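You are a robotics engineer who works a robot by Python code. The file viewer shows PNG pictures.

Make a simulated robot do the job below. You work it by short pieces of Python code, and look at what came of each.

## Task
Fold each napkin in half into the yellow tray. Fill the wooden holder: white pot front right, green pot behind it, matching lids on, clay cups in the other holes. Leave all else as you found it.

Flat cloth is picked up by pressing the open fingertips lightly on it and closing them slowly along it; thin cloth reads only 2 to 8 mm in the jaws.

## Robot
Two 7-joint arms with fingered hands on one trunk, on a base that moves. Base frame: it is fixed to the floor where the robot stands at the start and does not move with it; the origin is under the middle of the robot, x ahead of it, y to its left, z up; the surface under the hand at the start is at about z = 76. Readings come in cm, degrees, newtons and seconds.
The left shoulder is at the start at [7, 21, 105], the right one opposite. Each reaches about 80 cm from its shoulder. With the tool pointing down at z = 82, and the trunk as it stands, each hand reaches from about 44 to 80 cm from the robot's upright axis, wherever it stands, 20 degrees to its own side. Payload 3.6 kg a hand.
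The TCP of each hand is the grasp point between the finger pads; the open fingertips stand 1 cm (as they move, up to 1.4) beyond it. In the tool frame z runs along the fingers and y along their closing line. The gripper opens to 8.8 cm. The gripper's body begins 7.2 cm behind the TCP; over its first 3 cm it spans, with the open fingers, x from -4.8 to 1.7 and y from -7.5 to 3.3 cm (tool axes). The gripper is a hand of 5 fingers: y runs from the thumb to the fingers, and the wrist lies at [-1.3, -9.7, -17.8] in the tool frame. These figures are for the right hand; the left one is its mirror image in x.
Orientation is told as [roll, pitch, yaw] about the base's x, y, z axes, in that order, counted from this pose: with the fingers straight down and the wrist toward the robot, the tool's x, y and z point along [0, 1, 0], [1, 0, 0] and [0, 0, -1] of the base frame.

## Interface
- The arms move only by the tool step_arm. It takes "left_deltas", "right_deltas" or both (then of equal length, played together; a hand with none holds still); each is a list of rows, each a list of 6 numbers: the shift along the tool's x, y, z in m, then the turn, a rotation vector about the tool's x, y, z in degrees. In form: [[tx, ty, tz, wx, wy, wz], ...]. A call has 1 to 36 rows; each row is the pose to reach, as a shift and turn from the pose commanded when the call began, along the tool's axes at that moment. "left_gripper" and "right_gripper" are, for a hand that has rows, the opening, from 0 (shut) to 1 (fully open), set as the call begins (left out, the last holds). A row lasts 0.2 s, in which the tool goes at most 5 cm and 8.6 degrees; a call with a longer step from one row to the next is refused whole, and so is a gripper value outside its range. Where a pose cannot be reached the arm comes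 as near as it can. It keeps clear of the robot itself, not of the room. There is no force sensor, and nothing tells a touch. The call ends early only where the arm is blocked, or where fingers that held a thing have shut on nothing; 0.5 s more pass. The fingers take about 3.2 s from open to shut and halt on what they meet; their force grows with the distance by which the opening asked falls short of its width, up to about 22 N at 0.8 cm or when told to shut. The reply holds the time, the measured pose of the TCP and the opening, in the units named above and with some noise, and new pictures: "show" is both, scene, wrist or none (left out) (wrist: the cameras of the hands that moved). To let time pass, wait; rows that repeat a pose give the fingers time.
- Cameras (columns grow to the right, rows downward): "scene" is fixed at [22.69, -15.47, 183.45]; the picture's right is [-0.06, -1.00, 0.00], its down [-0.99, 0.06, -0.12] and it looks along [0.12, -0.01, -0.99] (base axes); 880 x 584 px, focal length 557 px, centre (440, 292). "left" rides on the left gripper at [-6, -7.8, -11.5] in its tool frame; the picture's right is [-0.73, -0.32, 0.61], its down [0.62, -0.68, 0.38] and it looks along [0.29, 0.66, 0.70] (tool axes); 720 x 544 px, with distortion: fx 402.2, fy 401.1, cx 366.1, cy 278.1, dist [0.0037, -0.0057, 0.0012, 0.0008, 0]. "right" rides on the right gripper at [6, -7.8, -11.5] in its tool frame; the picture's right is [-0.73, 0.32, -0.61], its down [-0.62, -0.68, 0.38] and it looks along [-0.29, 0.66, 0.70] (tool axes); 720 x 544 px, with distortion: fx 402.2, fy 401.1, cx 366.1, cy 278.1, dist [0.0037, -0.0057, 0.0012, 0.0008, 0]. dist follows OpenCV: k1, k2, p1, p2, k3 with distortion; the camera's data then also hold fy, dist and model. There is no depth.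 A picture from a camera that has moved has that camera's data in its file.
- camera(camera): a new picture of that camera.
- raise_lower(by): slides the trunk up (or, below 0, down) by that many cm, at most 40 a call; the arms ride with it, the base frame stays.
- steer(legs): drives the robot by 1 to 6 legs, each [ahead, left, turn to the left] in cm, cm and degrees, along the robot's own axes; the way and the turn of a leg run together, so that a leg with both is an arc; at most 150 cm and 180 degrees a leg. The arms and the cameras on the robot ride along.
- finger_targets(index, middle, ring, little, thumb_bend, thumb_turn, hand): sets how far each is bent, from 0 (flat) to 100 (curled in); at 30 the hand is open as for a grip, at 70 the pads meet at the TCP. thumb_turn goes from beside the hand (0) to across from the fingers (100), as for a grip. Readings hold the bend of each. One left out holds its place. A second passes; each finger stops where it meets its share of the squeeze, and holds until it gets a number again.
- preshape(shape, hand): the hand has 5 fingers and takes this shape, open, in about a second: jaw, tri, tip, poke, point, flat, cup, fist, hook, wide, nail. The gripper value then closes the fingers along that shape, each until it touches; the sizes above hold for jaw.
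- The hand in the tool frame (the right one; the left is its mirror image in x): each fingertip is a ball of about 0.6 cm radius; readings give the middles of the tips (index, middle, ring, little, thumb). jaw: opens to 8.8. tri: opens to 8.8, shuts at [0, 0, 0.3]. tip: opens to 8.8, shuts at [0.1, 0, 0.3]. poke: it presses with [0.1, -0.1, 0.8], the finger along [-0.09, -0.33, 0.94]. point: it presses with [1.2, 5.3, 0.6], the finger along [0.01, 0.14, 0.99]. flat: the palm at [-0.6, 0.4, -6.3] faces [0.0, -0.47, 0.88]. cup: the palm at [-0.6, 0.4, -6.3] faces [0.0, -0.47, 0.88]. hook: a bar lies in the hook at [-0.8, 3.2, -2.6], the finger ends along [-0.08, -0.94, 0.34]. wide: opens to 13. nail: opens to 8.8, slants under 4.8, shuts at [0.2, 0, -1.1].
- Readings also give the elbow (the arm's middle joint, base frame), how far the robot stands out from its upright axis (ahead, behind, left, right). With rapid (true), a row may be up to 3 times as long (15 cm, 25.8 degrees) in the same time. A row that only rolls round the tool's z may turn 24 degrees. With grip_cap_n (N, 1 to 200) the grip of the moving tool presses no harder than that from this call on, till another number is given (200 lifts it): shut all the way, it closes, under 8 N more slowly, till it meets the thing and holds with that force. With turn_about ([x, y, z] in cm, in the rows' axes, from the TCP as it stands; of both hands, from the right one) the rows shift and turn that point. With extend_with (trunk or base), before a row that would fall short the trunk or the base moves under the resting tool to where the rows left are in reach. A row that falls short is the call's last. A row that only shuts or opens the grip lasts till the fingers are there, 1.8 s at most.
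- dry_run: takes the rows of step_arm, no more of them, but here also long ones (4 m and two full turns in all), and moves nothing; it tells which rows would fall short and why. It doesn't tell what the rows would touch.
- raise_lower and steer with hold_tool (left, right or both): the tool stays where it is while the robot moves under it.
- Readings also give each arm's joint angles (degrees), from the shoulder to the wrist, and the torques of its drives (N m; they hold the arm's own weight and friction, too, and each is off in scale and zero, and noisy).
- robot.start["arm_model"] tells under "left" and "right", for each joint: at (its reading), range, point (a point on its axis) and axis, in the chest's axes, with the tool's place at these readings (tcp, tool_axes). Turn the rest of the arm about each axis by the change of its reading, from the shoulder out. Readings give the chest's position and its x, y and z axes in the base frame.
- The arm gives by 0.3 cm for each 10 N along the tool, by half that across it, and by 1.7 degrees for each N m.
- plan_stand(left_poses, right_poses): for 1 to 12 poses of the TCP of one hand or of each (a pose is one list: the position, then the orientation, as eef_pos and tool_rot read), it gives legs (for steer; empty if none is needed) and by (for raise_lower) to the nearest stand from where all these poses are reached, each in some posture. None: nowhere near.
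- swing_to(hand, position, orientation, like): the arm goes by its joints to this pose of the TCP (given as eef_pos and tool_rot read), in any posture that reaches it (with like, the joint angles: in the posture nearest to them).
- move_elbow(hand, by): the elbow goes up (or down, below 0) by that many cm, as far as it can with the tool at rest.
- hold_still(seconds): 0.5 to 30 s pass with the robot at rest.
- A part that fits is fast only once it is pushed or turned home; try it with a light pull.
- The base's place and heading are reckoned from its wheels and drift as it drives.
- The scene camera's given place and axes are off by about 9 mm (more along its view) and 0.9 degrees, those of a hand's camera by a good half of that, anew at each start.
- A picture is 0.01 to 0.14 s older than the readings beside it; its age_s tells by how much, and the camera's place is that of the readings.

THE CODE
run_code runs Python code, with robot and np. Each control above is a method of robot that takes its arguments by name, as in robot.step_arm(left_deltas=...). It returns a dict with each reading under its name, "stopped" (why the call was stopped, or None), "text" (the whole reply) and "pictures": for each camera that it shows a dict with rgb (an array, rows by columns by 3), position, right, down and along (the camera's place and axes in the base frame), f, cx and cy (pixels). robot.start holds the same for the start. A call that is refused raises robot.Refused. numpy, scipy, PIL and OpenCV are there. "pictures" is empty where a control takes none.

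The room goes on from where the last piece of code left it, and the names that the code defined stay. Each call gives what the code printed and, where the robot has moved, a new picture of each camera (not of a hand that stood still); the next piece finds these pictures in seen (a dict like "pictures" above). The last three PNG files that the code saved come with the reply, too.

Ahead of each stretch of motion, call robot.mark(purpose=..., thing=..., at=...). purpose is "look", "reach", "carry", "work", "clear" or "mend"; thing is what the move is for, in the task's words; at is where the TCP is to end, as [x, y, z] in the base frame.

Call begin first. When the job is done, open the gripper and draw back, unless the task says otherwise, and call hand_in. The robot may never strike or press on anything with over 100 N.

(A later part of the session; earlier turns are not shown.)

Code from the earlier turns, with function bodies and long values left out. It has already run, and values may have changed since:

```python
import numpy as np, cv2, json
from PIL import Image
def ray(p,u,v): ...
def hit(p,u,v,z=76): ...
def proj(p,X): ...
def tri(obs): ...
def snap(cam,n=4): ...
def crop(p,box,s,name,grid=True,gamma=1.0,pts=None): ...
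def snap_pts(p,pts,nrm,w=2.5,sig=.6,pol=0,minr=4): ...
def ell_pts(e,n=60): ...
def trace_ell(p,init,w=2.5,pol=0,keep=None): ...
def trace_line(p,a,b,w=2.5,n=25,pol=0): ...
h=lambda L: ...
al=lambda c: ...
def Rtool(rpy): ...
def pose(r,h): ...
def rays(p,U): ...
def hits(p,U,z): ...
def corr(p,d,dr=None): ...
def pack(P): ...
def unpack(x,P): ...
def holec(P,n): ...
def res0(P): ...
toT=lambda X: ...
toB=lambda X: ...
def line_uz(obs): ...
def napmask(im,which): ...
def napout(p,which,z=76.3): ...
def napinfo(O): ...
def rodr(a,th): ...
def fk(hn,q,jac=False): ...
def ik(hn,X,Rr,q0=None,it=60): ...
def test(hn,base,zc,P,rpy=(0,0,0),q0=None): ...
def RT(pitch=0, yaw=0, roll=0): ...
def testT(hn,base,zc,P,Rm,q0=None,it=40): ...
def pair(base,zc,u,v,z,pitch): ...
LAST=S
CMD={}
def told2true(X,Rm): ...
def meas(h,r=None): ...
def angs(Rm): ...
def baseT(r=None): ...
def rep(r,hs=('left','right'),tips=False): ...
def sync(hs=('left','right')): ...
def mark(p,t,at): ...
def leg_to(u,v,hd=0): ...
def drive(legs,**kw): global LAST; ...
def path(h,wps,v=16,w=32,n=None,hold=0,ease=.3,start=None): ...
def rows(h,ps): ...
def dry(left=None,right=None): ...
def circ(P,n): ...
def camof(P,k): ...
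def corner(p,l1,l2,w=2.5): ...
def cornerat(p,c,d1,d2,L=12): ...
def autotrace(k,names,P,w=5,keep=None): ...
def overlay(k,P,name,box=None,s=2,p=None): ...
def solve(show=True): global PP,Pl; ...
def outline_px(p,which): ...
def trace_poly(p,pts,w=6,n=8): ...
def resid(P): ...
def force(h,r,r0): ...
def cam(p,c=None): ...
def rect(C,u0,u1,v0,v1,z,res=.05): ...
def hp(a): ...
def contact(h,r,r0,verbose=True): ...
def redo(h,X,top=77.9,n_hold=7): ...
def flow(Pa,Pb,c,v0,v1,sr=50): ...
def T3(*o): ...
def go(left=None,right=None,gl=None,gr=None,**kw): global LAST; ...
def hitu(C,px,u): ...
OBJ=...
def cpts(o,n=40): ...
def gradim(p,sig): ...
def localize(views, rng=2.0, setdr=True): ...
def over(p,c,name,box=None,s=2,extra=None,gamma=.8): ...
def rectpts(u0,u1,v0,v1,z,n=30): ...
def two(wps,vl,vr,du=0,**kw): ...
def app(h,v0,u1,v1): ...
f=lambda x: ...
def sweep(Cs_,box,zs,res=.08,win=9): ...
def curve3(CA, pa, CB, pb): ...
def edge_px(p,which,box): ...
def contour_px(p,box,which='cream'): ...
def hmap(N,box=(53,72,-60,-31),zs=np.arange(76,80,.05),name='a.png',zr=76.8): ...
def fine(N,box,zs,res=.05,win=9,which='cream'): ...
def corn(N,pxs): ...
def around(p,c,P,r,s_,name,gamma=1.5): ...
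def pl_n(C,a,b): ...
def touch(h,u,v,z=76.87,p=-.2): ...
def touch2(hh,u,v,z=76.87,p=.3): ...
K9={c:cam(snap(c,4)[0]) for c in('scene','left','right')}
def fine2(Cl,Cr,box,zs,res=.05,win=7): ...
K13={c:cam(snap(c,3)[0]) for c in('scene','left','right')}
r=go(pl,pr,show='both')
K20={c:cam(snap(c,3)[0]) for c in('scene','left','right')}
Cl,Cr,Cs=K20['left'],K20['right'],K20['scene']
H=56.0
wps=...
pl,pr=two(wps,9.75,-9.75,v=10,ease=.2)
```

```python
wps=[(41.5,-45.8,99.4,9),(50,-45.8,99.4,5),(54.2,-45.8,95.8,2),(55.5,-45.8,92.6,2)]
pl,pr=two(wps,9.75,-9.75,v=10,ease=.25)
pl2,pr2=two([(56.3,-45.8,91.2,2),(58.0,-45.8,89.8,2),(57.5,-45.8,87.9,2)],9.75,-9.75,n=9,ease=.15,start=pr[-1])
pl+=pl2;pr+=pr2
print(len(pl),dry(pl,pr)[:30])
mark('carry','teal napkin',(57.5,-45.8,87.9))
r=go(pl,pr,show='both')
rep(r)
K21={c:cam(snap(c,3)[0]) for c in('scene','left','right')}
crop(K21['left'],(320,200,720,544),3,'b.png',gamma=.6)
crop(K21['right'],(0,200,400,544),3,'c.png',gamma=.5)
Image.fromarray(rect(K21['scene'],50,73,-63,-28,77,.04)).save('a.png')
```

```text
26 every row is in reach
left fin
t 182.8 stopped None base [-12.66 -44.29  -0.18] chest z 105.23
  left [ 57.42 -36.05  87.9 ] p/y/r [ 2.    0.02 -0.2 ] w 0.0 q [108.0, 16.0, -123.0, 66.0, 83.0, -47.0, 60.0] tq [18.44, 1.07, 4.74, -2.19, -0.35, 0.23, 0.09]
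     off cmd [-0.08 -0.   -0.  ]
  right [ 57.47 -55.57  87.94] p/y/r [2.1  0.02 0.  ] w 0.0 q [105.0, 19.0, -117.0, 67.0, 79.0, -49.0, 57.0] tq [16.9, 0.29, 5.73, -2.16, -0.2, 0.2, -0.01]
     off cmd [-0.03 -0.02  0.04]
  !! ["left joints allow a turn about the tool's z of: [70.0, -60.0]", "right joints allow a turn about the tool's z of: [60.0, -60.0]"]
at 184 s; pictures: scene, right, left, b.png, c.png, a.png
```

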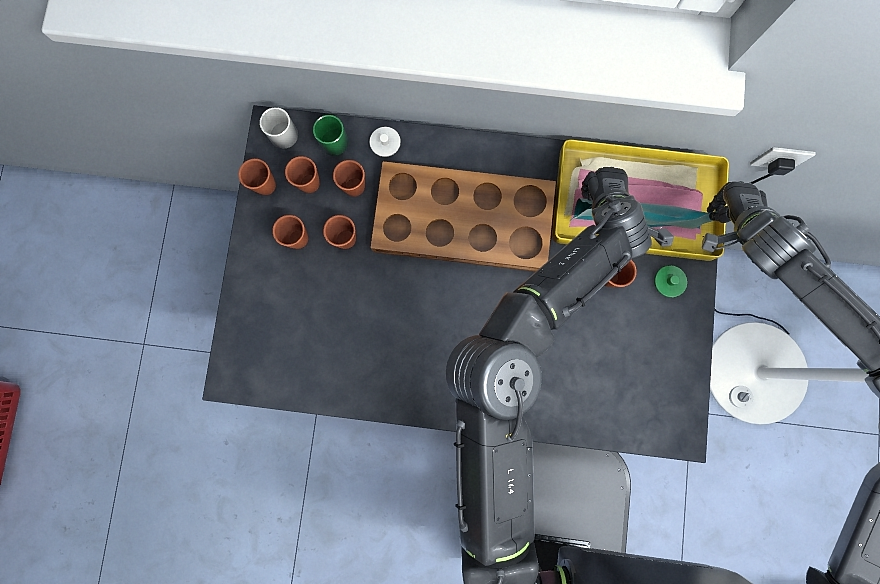

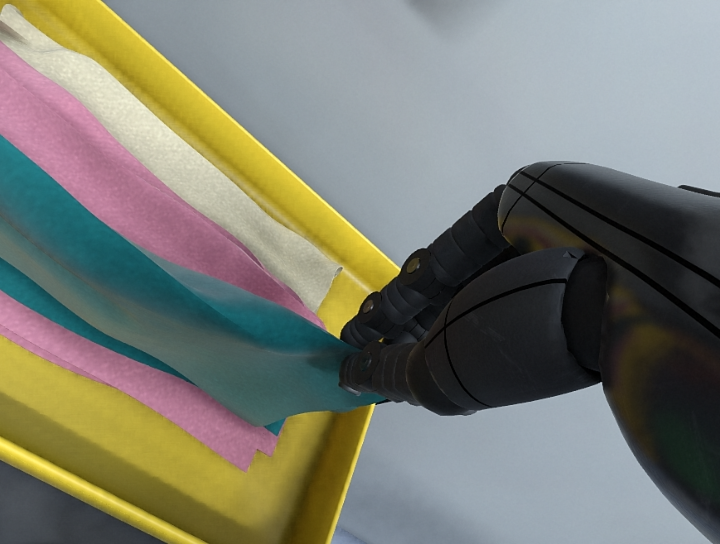

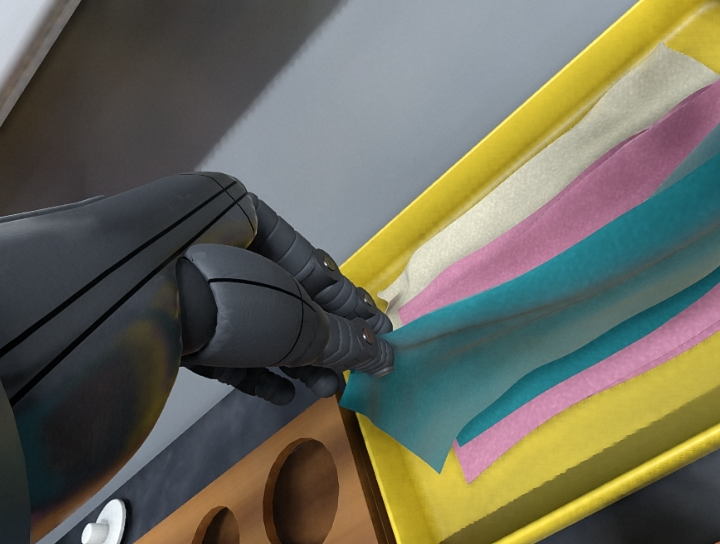

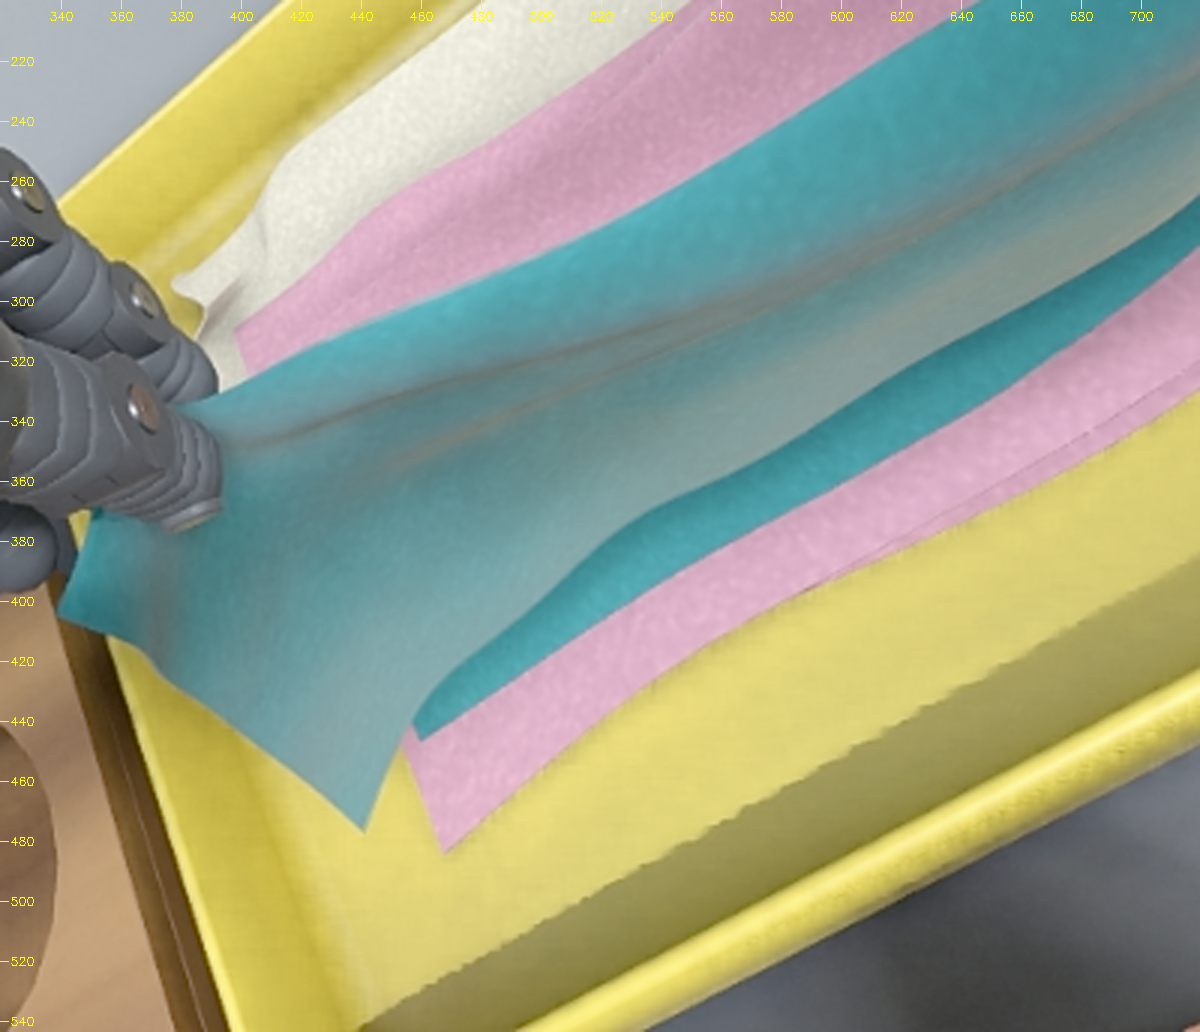

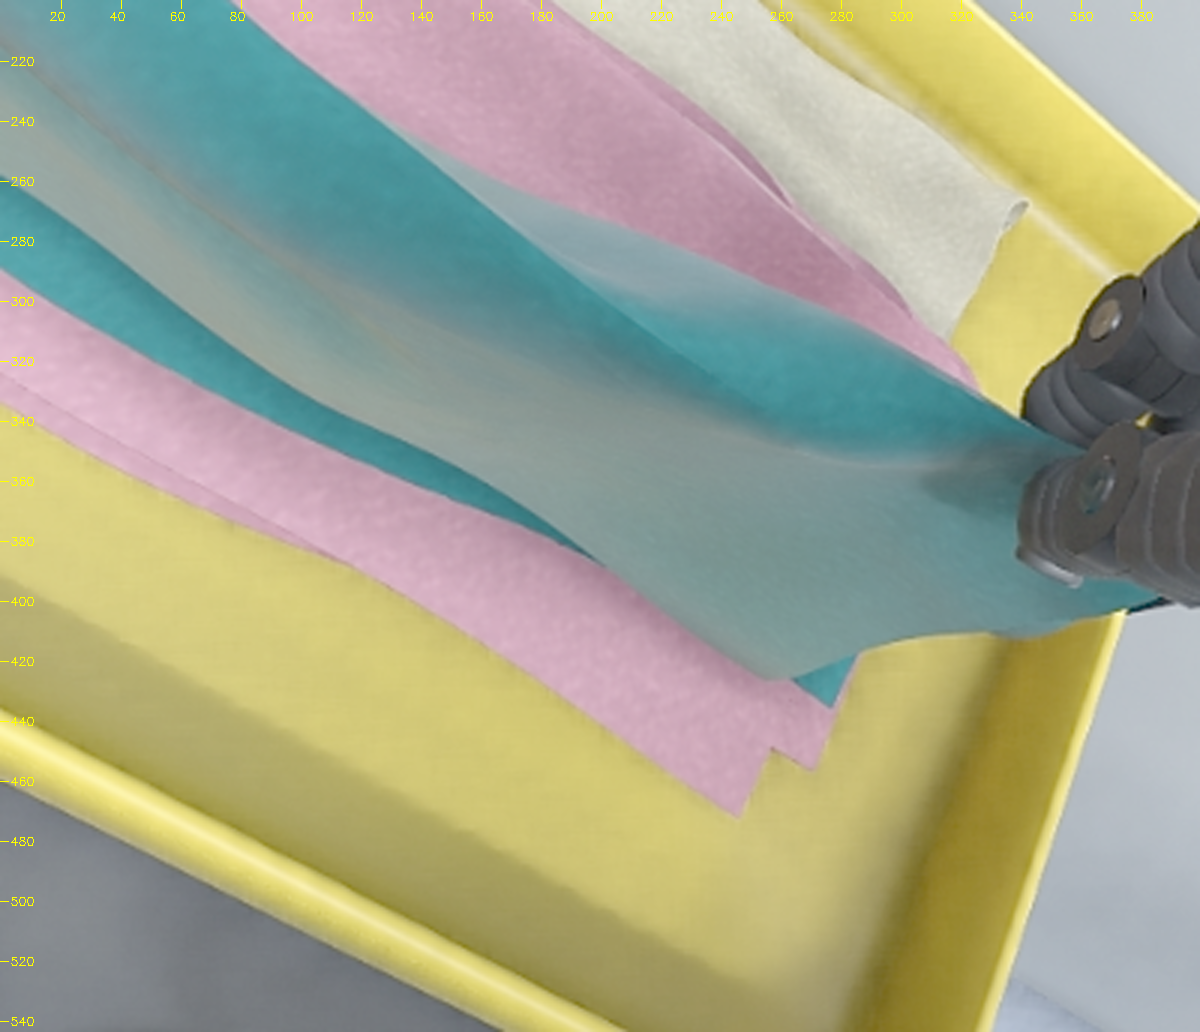

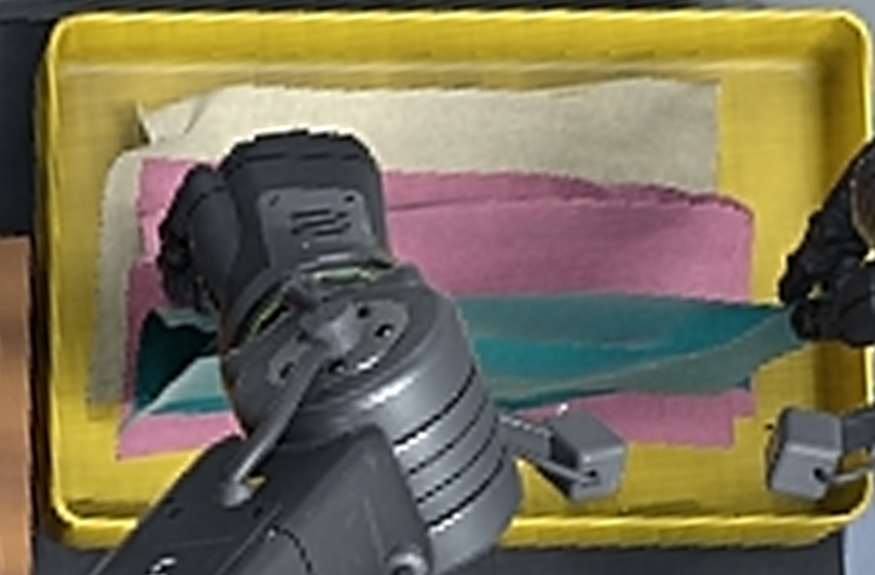

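```python
vl,vr=-36.05,-55.55
pl=path('left',[((57.7,vl,86.7),RT(3)),((59.3,vl,85.3),RT(6)),((62,vl,83.5),RT(12)),((64.3,vl,81.6),RT(18)),((65.6,vl,79.8),RT(22))],n=15,ease=.2)
pr=path('right',[((58.3,vr,87.1),RT(3)),((60.2,vr,85.9),RT(6)),((63,vr,84),RT(12)),((65.5,vr,81.9),RT(18)),((67.0,vr,79.8),RT(22))],n=15,ease=.2)
t=dry(pl,pr);print(t[:300])
if t.startswith('every'):
    mark('carry','teal napkin',(66.3,-45.8,79.8))
    r=go(pl,pr,show='both')
    rep(r)
    K22={c:cam(snap(c,3)[0]) for c in('scene','left','right')}
    Image.fromarray(rect(K22['scene'],50,73,-63,-28,77,.04)).save('a.png')
```

```text
every row is in reach
left fingertips at the last pose, as now bent (base frame): [[58.1, -48.9, 79.6], [58.1, -47.3, 79.7], [57.7, -45.9, 79.8], [57.8, -44.6, 80.8], [57.3, -48.2, 79.3]]
right fingertips at the last pose, as now bent (base frame): [[55.8, -67.1, 79.6], [55.8, -68.6, 79.6], [54.9, -
t 191.6 stopped None base [-12.66 -44.29  -0.18] chest z 105.07
  left [ 65.55 -36.12  79.83] p/y/r [22.   -0.28  0.2 ] w 0.0 q [88.0, 9.0, -118.0, 46.0, 44.0, -32.0, 81.0] tq [19.24, 0.7, 4.03, -1.67, -0.32, 0.1, 0.06]
     off cmd [-0.05 -0.07  0.03]
  right [ 66.98 -55.56  79.78] p/y/r [21.8   0.32 -0.3 ] w 0.0 q [87.0, 7.0, -119.0, 37.0, 52.0, -26.0, 71.0] tq [18.05, 0.41, 3.32, -2.22, -0.27, 0.14, 0.05]
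     off cmd [-0.02 -0.01 -0.02]
  !! ["left joints allow a turn about the tool's z of: [20.0, -30.0]", "right joints allow a turn about the tool's z of: [20.0, -10.0]"]
at 192 s; pictures: scene, right, left, a.png
```

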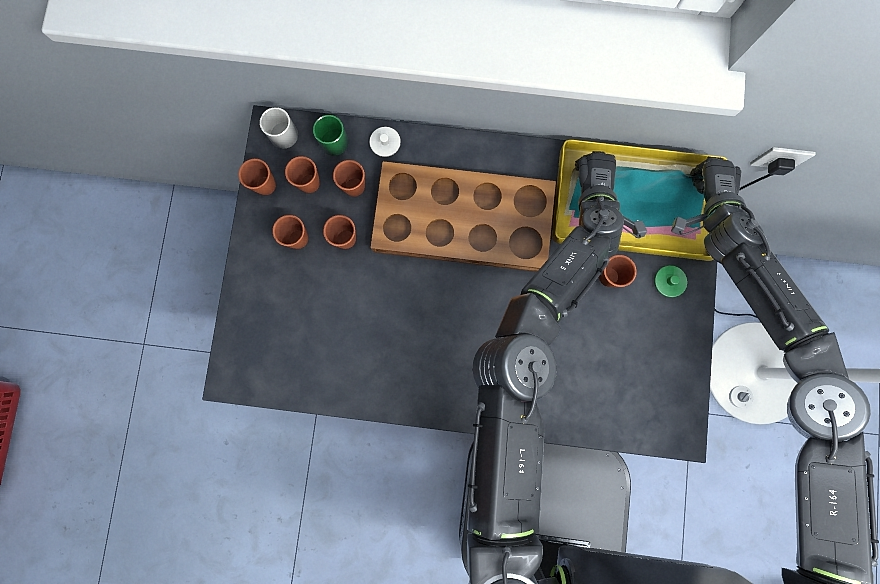

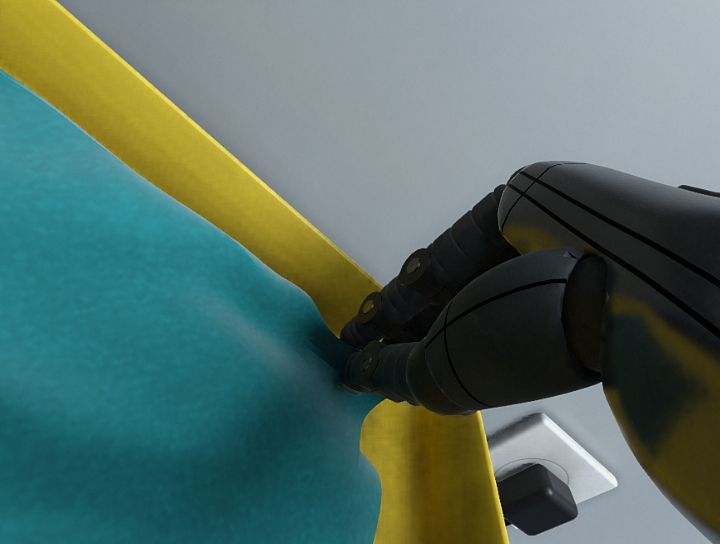

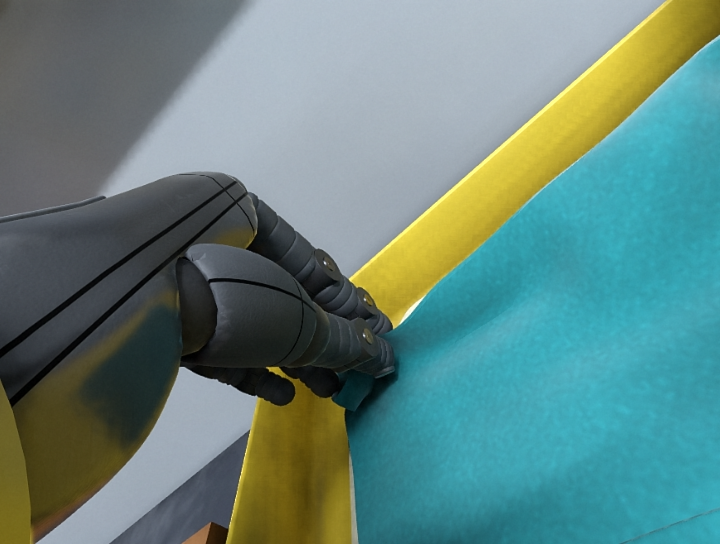

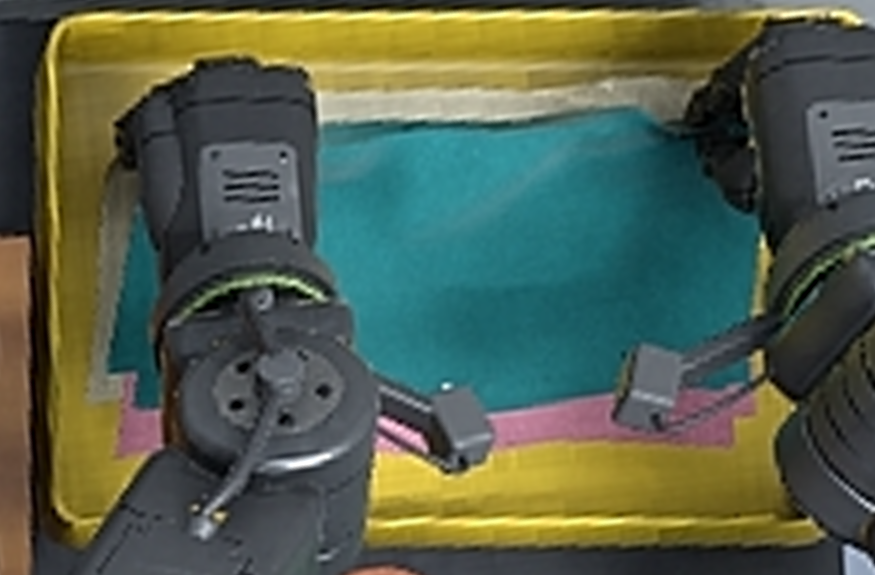

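```python
pl=[CMD['left']]*4+path('left',[((65.2,vl,82.3),RT(21)),((61,vl,87),RT(14)),((50,vl+1,92),RT(8))],n=10)
pr=[CMD['right']]*4+path('right',[((66.4,vr,82.3),RT(21)),((62,vr,87),RT(14)),((50,vr+1,92),RT(8))],n=10)
mark('clear','teal napkin',(50,-44.8,92))
r=go(pl,pr,gl=.3,gr=.3,grip_cap_n=200,show='both')
rep(r,tips=True)
K23={c:cam(snap(c,3)[0]) for c in('scene','left','right')}
Image.fromarray(rect(K23['scene'],50,73,-63,-28,77,.04)).save('c.png')
```

```text
t 196.5 stopped None base [-12.66 -44.29  -0.18] chest z 105.2
  left [ 49.9  -35.03  92.06] p/y/r [ 7.9   0.02 -0.1 ] w 2.55 q [112.0, 30.0, -114.0, 96.0, 62.0, -59.0, 78.0] tq [15.27, -0.4, 6.06, -1.37, -0.47, 0.11, 0.05]
     off cmd [-0.1   0.02  0.06]
     tips [[-0.5, 1.92, 0.49], [0.94, 1.87, 0.25], [2.28, 1.94, 0.07], [3.55, 2.12, -1.21], [-0.04, -1.98, 0.27]] [58.0, 58.0, 58.0, 58.0, 58.0, 100.0]
  right [ 49.99 -54.6   92.01] p/y/r [ 7.9  -0.18  0.1 ] w 2.62 q [114.0, 30.0, -117.0, 96.0, 64.0, -57.0, 79.0] tq [13.87, -1.1, 6.45, -2.32, -0.41, 0.18, 0.0]
     off cmd [-0.01 -0.05  0.01]
     tips [[0.48, 2.03, 0.24], [-1.02, 1.87, 0.36], [-2.38, 1.93, 0.02], [-3.56, 2.11, -1.09], [-0.06, -2.0, 0.22]] [57.0, 58.0, 58.0, 58.0, 59.0, 100.0]
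  !! ["left joints allow a turn about the tool's z of: [110.0, -80.0]", "right joints allow a turn about the tool's z of: [80.0, -110.0]"]
at 196 s; pictures: scene, right, left, c.png
```

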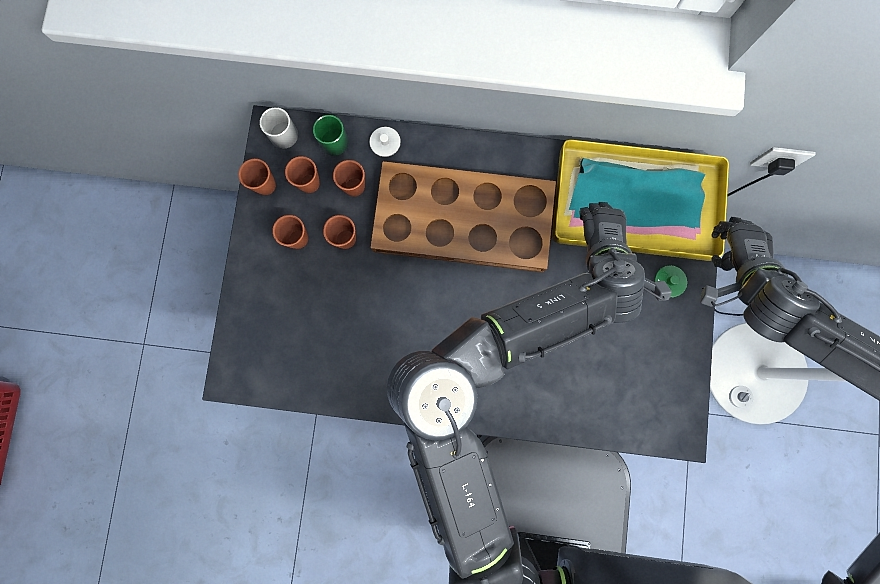

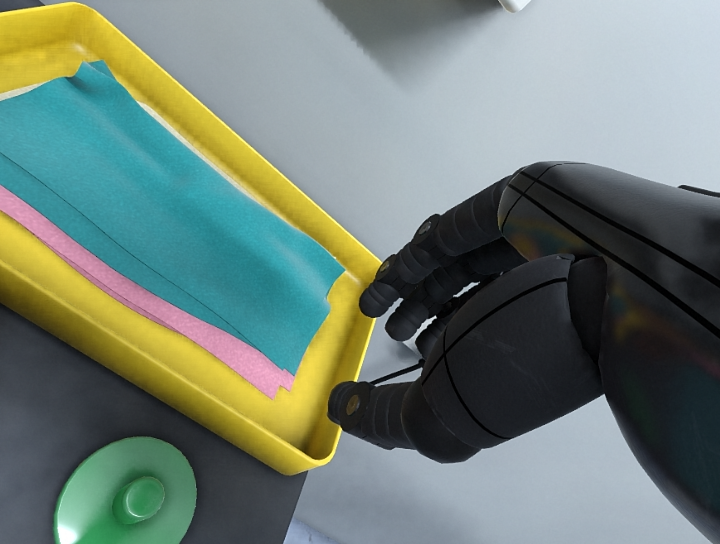

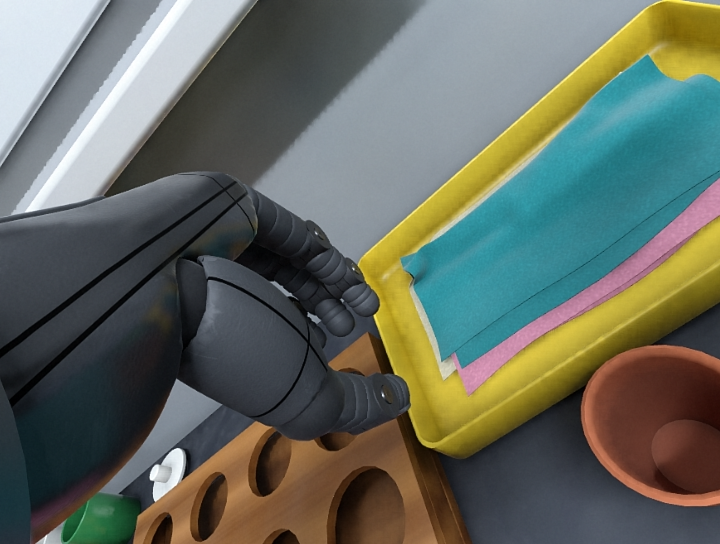

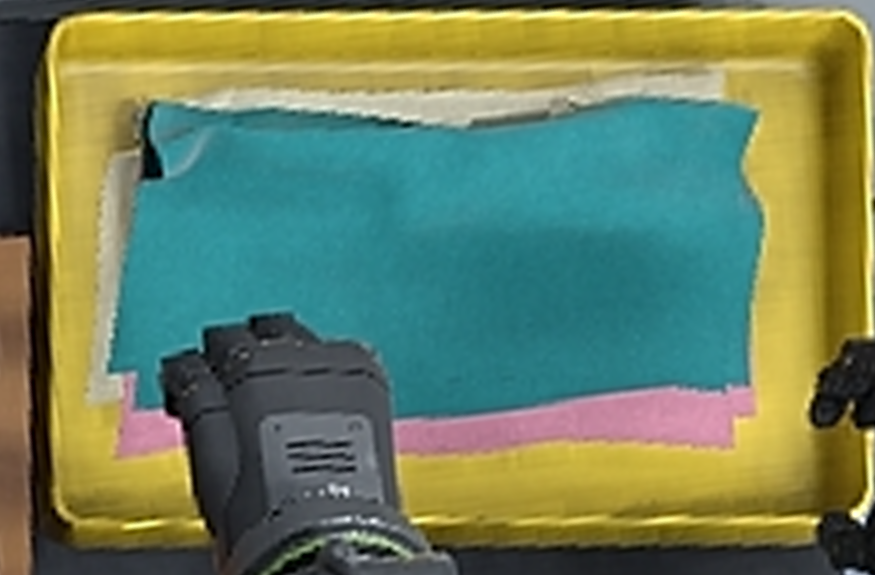

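```python
crop(K9['right'],(380,35,490,150),8,'a.png',gamma=.6)
crop(K20['left'],(150,340,380,544),5,'b.png',gamma=.7)
crop(K9['left'],(90,0,400,210),4,'c.png',gamma=.6)
for k,v in OBJ.items(): print(k,np.round(toT(np.r_[v[0],v[1]]),2),round(v[2],2))
```

```text
hF0 [49.59  0.4  80.17] 2.73
hF1 [49.62 -7.8  80.17] 2.73
hF2 [ 49.65 -15.99  80.17] 2.73
hF3 [ 49.68 -24.19  80.17] 3.18
hB0 [57.78  0.43 80.17] 2.73
hB1 [57.81 -7.76 80.17] 2.73
hB2 [ 57.84 -15.96  80.17] 2.73
hB3 [ 57.87 -24.16  80.17] 3.18
c0 [55.82 28.08 83.17] 2.95
c1 [57.34 19.43 83.17] 2.95
c2 [57.75 10.39 83.17] 2.95
c3 [45.91 19.93 83.17] 2.95
c4 [47.03 10.58 83.17] 2.95
c5 [ 45.88 -41.46  83.17] 2.95
white [66.72 26.18 82.37] 2.91
green [66.49 15.81 82.37] 2.91
wlid [67.51  5.55 77.11] 3.08
glid [ 46.31 -53.15  77.11] 3.08
at 196 s; pictures: a.png, b.png, c.png
```

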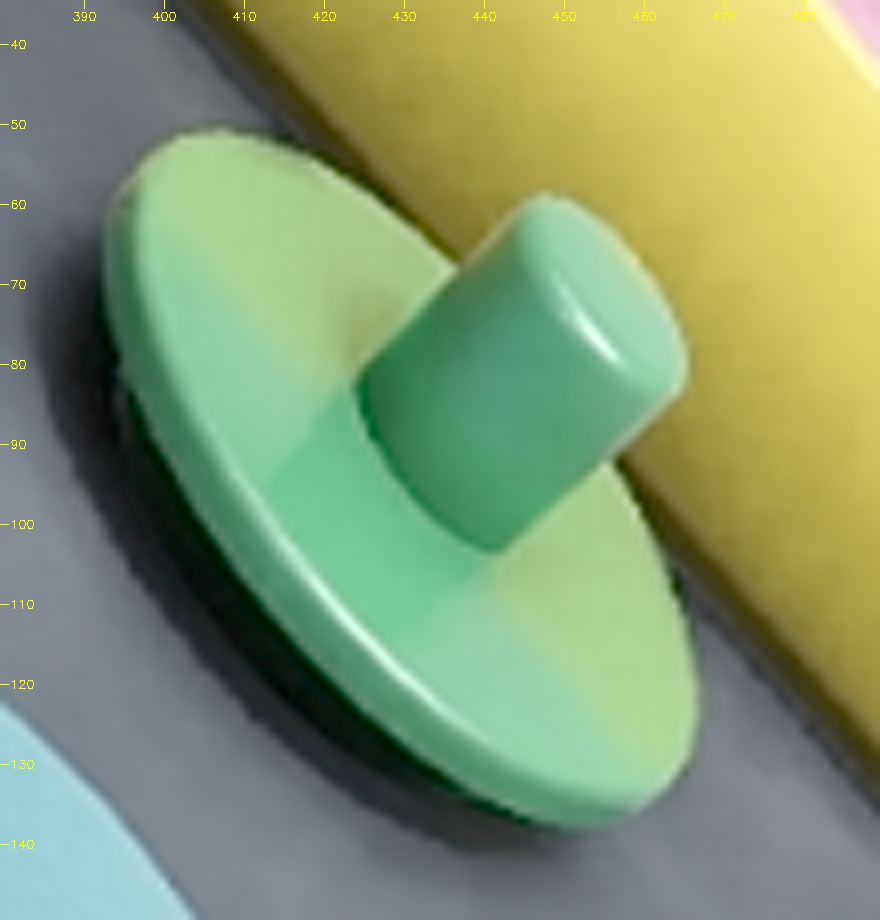

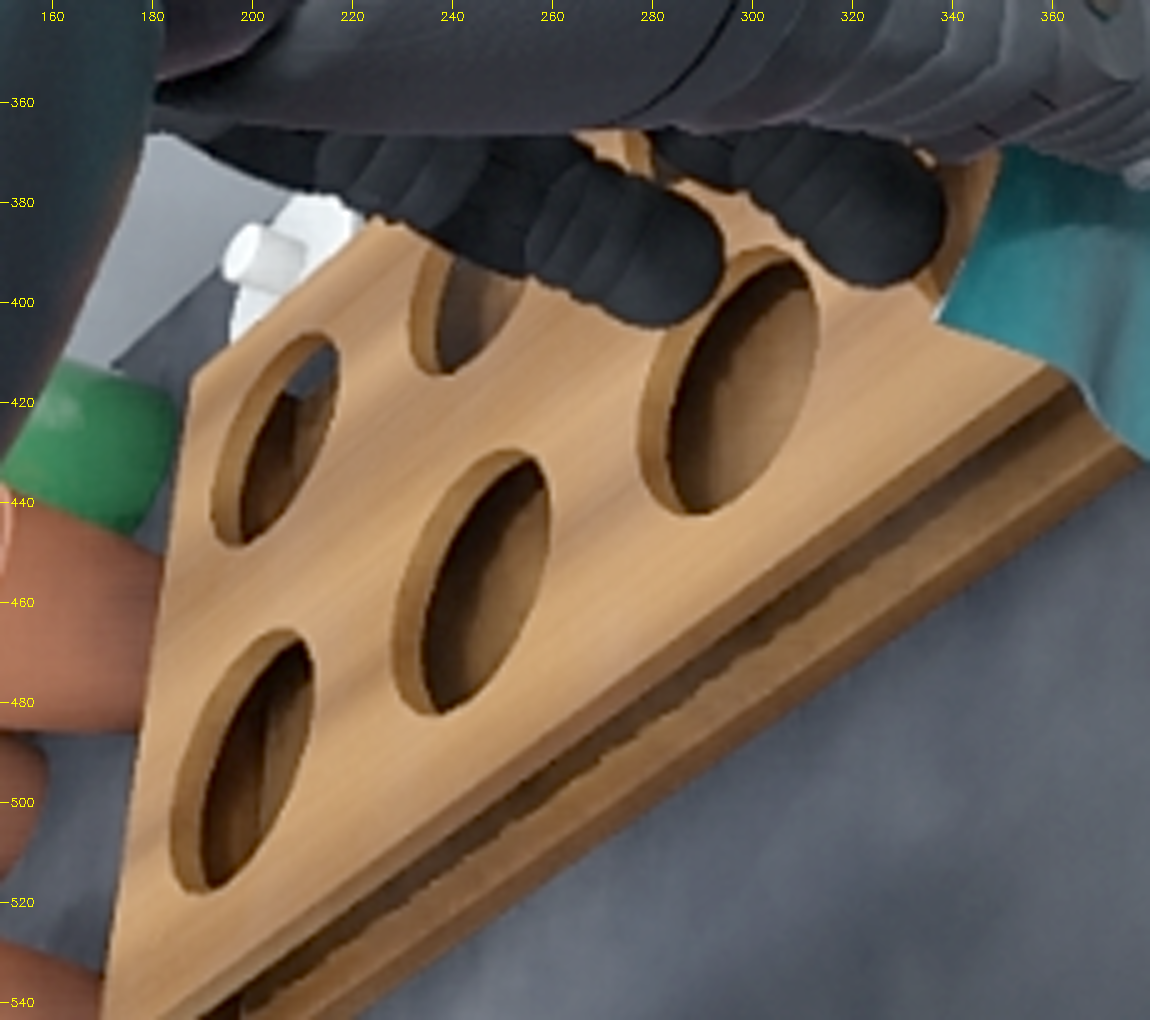

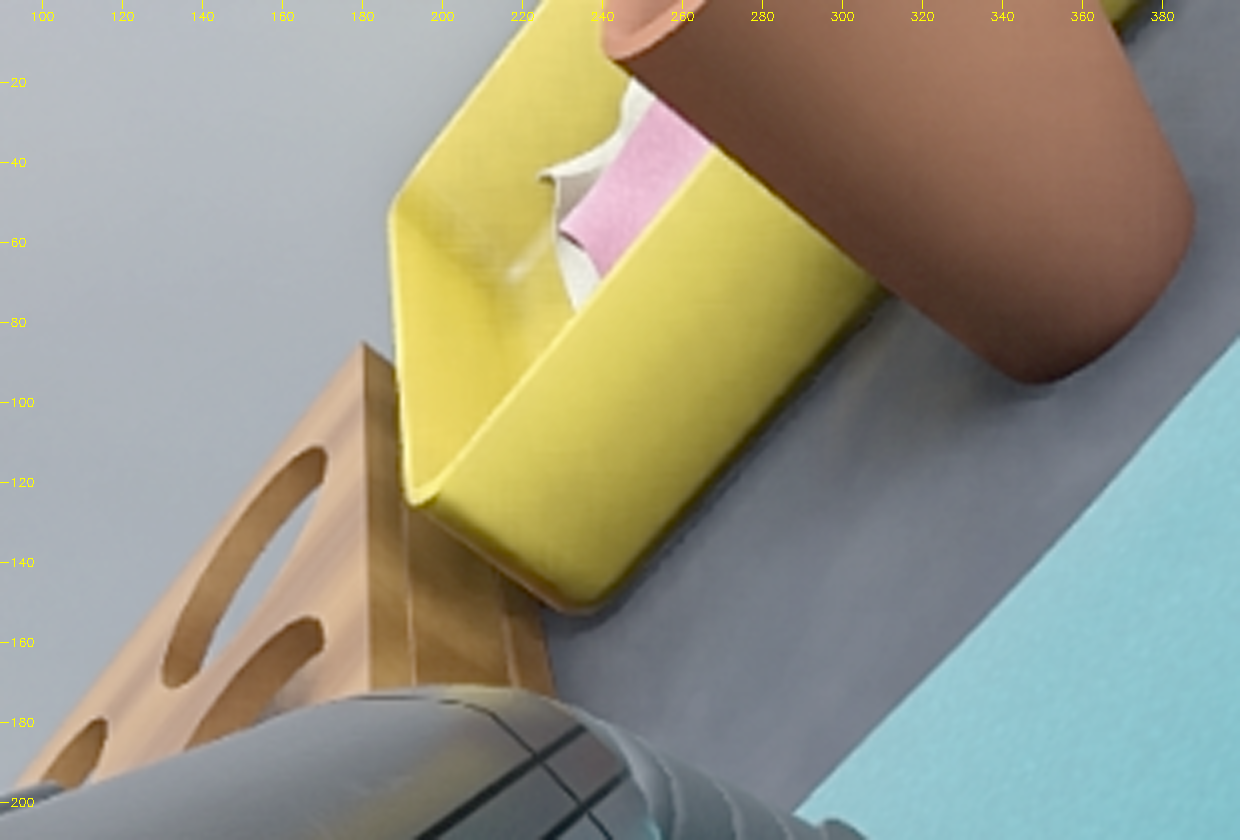

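```python
C=K9['left']
Xt=toT(hits(C,np.array([(181.6,168.)]),80.17)[0][0]);print('top edge',Xt)
for p in[(192.5,168),(217.3,168),(227.5,168)]:
    o,d=ray(C,*p);o=toT(o);d=toT(ray(C,*p)[0]+d)-o;t=(Xt[1]-o[1])/d[1];print(np.round(o+d*t,2))
def circ(cT,z,rad,n=60):
    t=np.linspace(0,2*np.pi,n,endpoint=False);return toB(np.c_[cT[0]+rad*np.cos(t),cT[1]+rad*np.sin(t),np.full(n,z)])
g=(46.31,-53.15)
C=K9['right']
pts=np.vstack([proj(C,circ(g,z,rad)) for z,rad in[(77.3,3.08),(76.85,3.08),(77.3,.9),(79.3,.9)]])
crop(C,(380,35,490,150),8,'a.png',gamma=.6,pts=pts)
C=K13['left'];c5=(45.88,-41.46)
pts=np.vstack([proj(C,circ(c5,z,rad)) for z,rad in[(83.17,2.95),(75.95,2.0),(79.5,2.47)]])
crop(C,(260,0,430,135),6,'b.png',gamma=.6,pts=pts)
C=K23['right']
pts=np.vstack([proj(C,circ(g,z,rad)) for z,rad in[(77.3,3.08),(76.85,3.08),(77.3,.9),(79.3,.9)]])
crop(C,(45,425,210,544),6,'c.png',gamma=.6,pts=pts)
```

```text
top edge [ 46.6  -28.64  80.17]
[ 47.58 -28.64  79.34]
[ 50.16 -28.64  77.14]
[ 51.41 -28.64  76.08]
at 196 s; pictures: a.png, b.png, c.png
```

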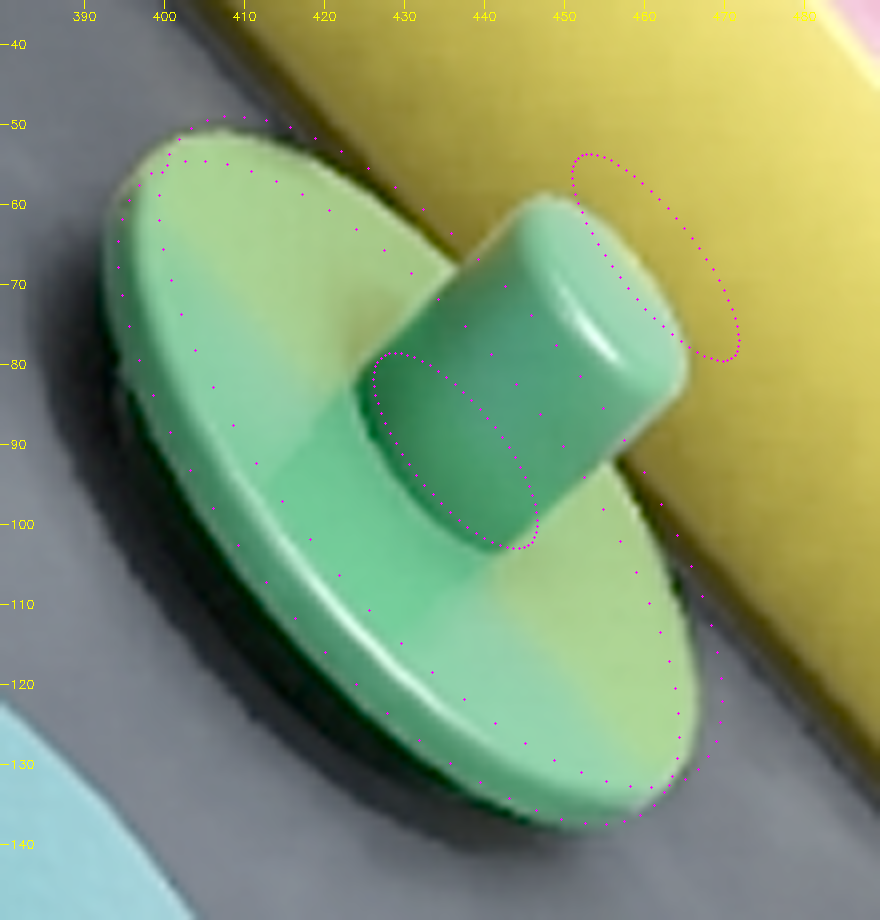

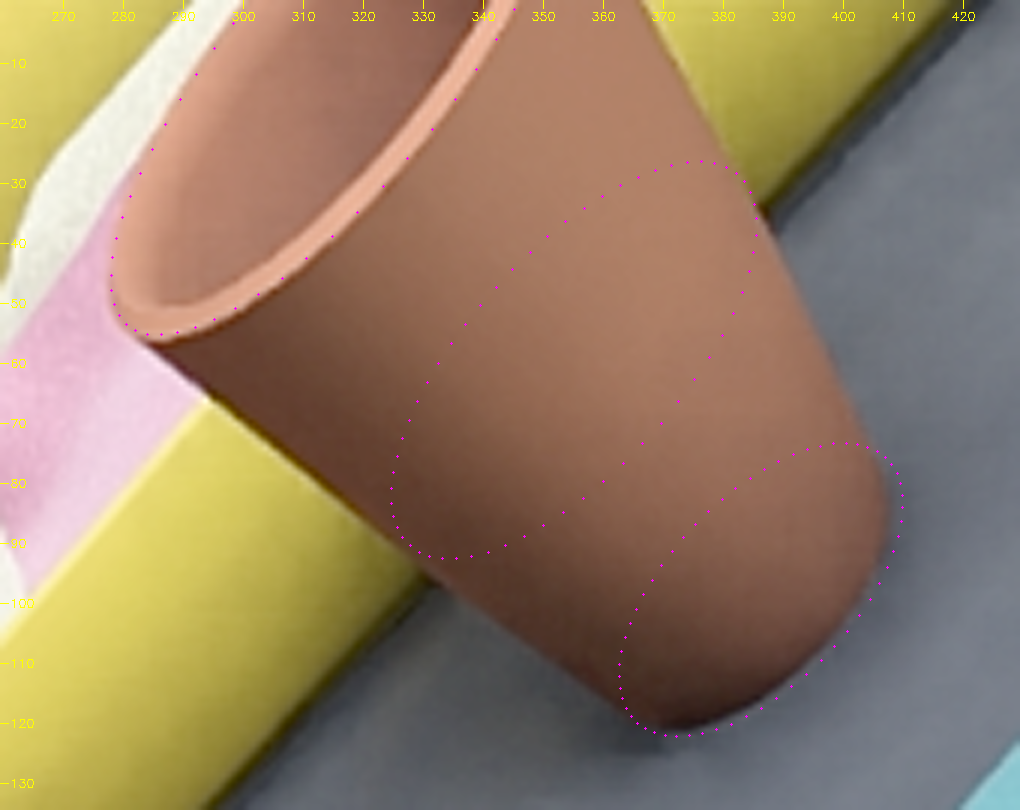

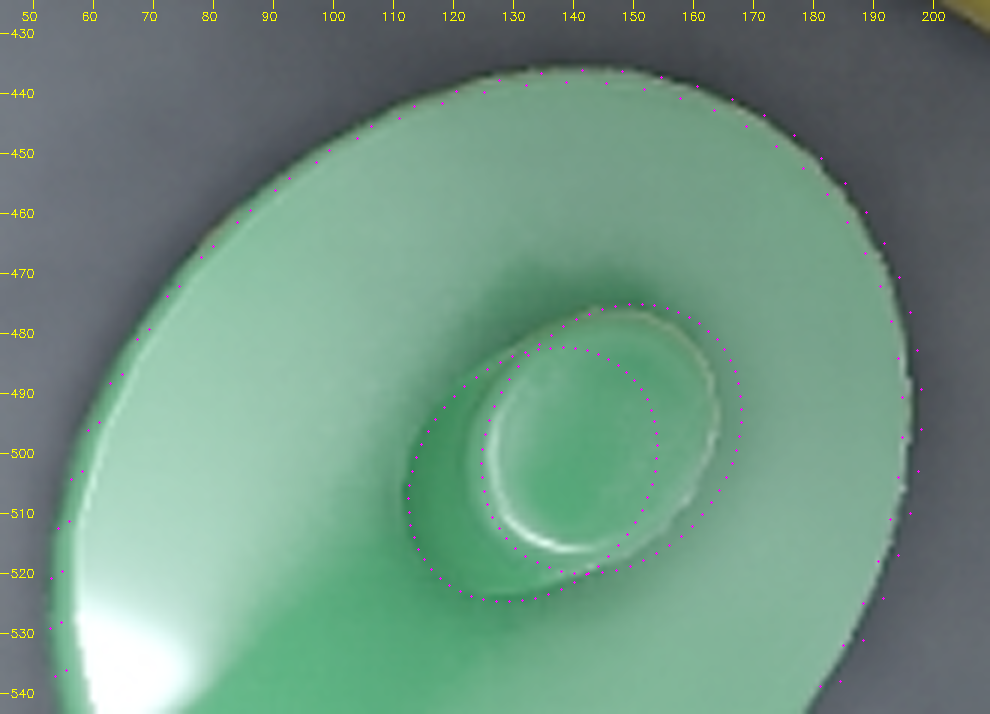

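```python
PT={k:toT(np.r_[v[0],v[1]])[:2] for k,v in OBJ.items()}
qL=np.array(LAST['left_joint angles']);qR=np.array(LAST['right_joint angles'])
import time
t0=time.time()
for base in[(-5,-5,0),(-5,0,0),(-3,-2,0),(-5,-2,-8),(-5,-8,5)]:
  for zc in(100,105):
    out=[]
    for nm,z,ys in[('white',81,(0,-15)),('wlid',78.5,(0,-15)),('hF3',82,(-30,-45)),('hF3',90,(-30,-45)),('hB3',82,(-30,-45)),('hB3',90,(-30,-45))]:
        out.append(nm+' '+'/'.join('%.1f'%testT('left',base,zc,(*PT[nm],z),RT(0,y),qL)[0] for y in ys))
    print(base,zc,out)
print(time.time()-t0)
```

```text
(-5, -5, 0) 100 ['white 34.5/33.8', 'wlid 31.0/35.9', 'hF3 14.3/17.0', 'hF3 13.8/16.6', 'hB3 2.9/2.6', 'hB3 0.2/-2.8']
(-5, -5, 0) 105 ['white 38.8/38.4', 'wlid 34.6/37.1', 'hF3 14.1/16.7', 'hF3 14.3/17.0', 'hB3 1.9/0.9', 'hB3 2.6/2.2']
(-5, 0, 0) 100 ['white 33.6/35.1', 'wlid 28.7/31.3', 'hF3 4.0/6.5', 'hF3 3.1/5.6', 'hB3 -23.5/-20.1', 'hB3 -17.6/-19.8']
(-5, 0, 0) 105 ['white 38.1/39.9', 'wlid 27.1/29.5', 'hF3 3.7/6.1', 'hF3 3.8/6.4', 'hB3 -24.5/-20.2', 'hB3 -23.6/-20.2']
(-3, -2, 0) 100 ['white 33.8/36.0', 'wlid 29.3/35.3', 'hF3 9.7/12.6', 'hF3 9.2/12.1', 'hB3 -2.4/-1.9', 'hB3 -5.6/-6.2']
(-3, -2, 0) 105 ['white 37.3/39.6', 'wlid 32.4/37.7', 'hF3 9.5/12.3', 'hF3 9.6/12.6', 'hB3 -3.9/-3.9', 'hB3 -2.8/-2.4']
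(-5, -2, -8) 100 ['white 33.3/36.0', 'wlid 29.2/35.5', 'hF3 19.6/23.0', 'hF3 19.1/22.5', 'hB3 12.4/13.9', 'hB3 10.8/12.1']
(-5, -2, -8) 105 ['white 36.8/38.3', 'wlid 32.4/37.9', 'hF3 19.4/22.6', 'hF3 19.5/22.9', 'hB3 11.7/13.1', 'hB3 12.2/13.7']
(-5, -8, 5) 100 ['white 33.5/20.0', 'wlid 29.9/31.1', 'hF3 13.1/15.4', 'hF3 12.7/15.0', 'hB3 0.1/-2.4', 'hB3 -3.7/-7.5']
(-5, -8, 5) 105 ['white 32.2/9.1', 'wlid 28.0/28.7', 'hF3 12.9/15.1', 'hF3 13.1/15.4', 'hB3 -1.6/-4.9', 'hB3 -0.3/-3.1']
2.6910343170166016
at 196 s; pictures: none, as the robot has not moved
```

```python
res=[]
for bu in(-4,):
 for bv in(-16,-13,-10,-7,-4,0,4):
  for hd in(0,-5,-10,-15):
    base=(bu,bv,hd);zc=103
    L=[max(testT('left',base,zc,(*PT[nm],z),RT(0,y),qL,25)[0] for y in ys) for nm,z,ys in[('white',81,(0,)),('white',90,(0,)),('c0',82,(0,)),('hF3',82,(-40,)),('hB3',82,(-40,)),('hB3',90,(-40,))]]
    Rr=[max(testT('right',base,zc,(*PT[nm],z),RT(0,y),qR,25)[0] for y in ys) for nm,z,ys in[('glid',78.5,(0,)),('c5',82,(0,)),('hB3',86,(0,30)),('hF2',83,(0,40)),('hB2',83,(0,40))]]
    res.append((min(L+Rr),base,np.round(L).tolist(),np.round(Rr).tolist()))
for x in sorted(res,reverse=True)[:14]: print(np.round(x[0],1),*x[1:])
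print(LAST['text'][:1500])
```

```text
28.5 (-4, -13, -10) [33.0, 29.0, 31.0, 34.0, 37.0, 32.0] [30.0, 29.0, 38.0, 35.0, 31.0]
28.4 (-4, -10, -10) [33.0, 28.0, 31.0, 33.0, 35.0, 31.0] [30.0, 30.0, 38.0, 35.0, 35.0]
28.1 (-4, -7, -10) [33.0, 28.0, 31.0, 33.0, 29.0, 30.0] [30.0, 30.0, 38.0, 34.0, 39.0]
26.8 (-4, -13, -5) [35.0, 29.0, 32.0, 35.0, 32.0, 31.0] [30.0, 27.0, 36.0, 34.0, 38.0]
26.8 (-4, -10, -5) [35.0, 29.0, 32.0, 32.0, 27.0, 27.0] [30.0, 29.0, 36.0, 33.0, 38.0]
26.6 (-4, -10, -15) [32.0, 27.0, 30.0, 32.0, 36.0, 31.0] [31.0, 31.0, 37.0, 36.0, 27.0]
26.6 (-4, -16, -10) [34.0, 28.0, 31.0, 34.0, 36.0, 32.0] [30.0, 28.0, 37.0, 35.0, 27.0]
26.2 (-4, -7, -15) [32.0, 26.0, 29.0, 32.0, 36.0, 30.0] [31.0, 31.0, 36.0, 36.0, 31.0]
25.7 (-4, -4, -15) [32.0, 26.0, 27.0, 31.0, 32.0, 29.0] [31.0, 31.0, 36.0, 35.0, 35.0]
25.4 (-4, -16, -5) [37.0, 28.0, 32.0, 35.0, 37.0, 32.0] [30.0, 25.0, 37.0, 35.0, 35.0]
23.6 (-4, 0, -15) [32.0, 25.0, 25.0, 28.0, 24.0, 24.0] [32.0, 31.0, 35.0, 35.0, 36.0]
23.4 (-4, -4, -10) [33.0, 28.0, 30.0, 28.0, 23.0, 23.0] [30.0, 30.0, 37.0, 34.0, 39.0]
22.9 (-4, -13, 0) [38.0, 29.0, 32.0, 31.0, 24.0, 24.0] [30.0, 23.0, 34.0, 33.0, 36.0]
22.7 (-4, -13, -15) [32.0, 27.0, 31.0, 32.0, 35.0, 31.0] [31.0, 31.0, 34.0, 33.0, 23.0]
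time_s: 196.5
left_eef_pos: [42.33, -44.41, 92.06]
left_tool_rot: [-0.1, -7.9, -10.3]
left_grip_width: 2.55
left_shape: jaw
left_bend: [58.0, 58.0, 58.0, 58.0, 58.0, 100.0]
left_fingertips: [[-0.5, 1.92, 0.49], [0.94, 1.87, 0.25], [2.28, 1.94, 0.07], [3.55, 2.12, -1.21], [-0.04, -1.98, 0.27]]
left_joint angles: [111.9, 30.5, -113.7, 96.3, 62.4, -59.4, 78.3]
left_joint torques: [15.27, -0.4, 6.06, -1.37, -0.47, 0.11, 0.05]
left_elbow: [18.2, -15.0, 114.5]
right_eef_pos: [38.91, -63.68, 92.01]
right_tool_rot: [0.1, -7.9, -10.5]
right_grip_width: 2.62
right_shape: jaw
right_bend: [57.0, 58.0, 58.0, 58.0, 59.0, 100.0]
right_fingertips: [[0.48, 2.03, 0.24], [-1.02, 1.87, 0.36], [-2.38, 1.93, 0.02], [-3.56, 2.11, -1.09], [-0.06, -2.0, 0.22]]
right_joint angles: [113.7, 29.5, -116.6, 95.8, 63.6, -57.0, 78.7]
right_joint torques: [13.87, -1.1, 6.45, -2.32, -0.41, 0.18, 0.0]
right_elbow: [5.5, -82.0, 115.3]
left joints allow a turn about the tool's z of: [110.0, -80.0]
right joints allow a turn about the tool's z of: [80.0, -110.0]
trunk travel left (down, up): [-58.8, 35.2]
robot x, y, heading: [-20.88, -42.31, -10.5]
stands out: [67.0, 27.0, 42.0, 41.0]
chest position: [-20.43, -42.62, 105.2]
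chest axes: [[0.9828, -0.1844, -0.0035], [0.1844, 0.9828, 0.0], [0.0035, -0.0007, 1.0]]
at 196 s; pictures: none, as the robot has not moved
```

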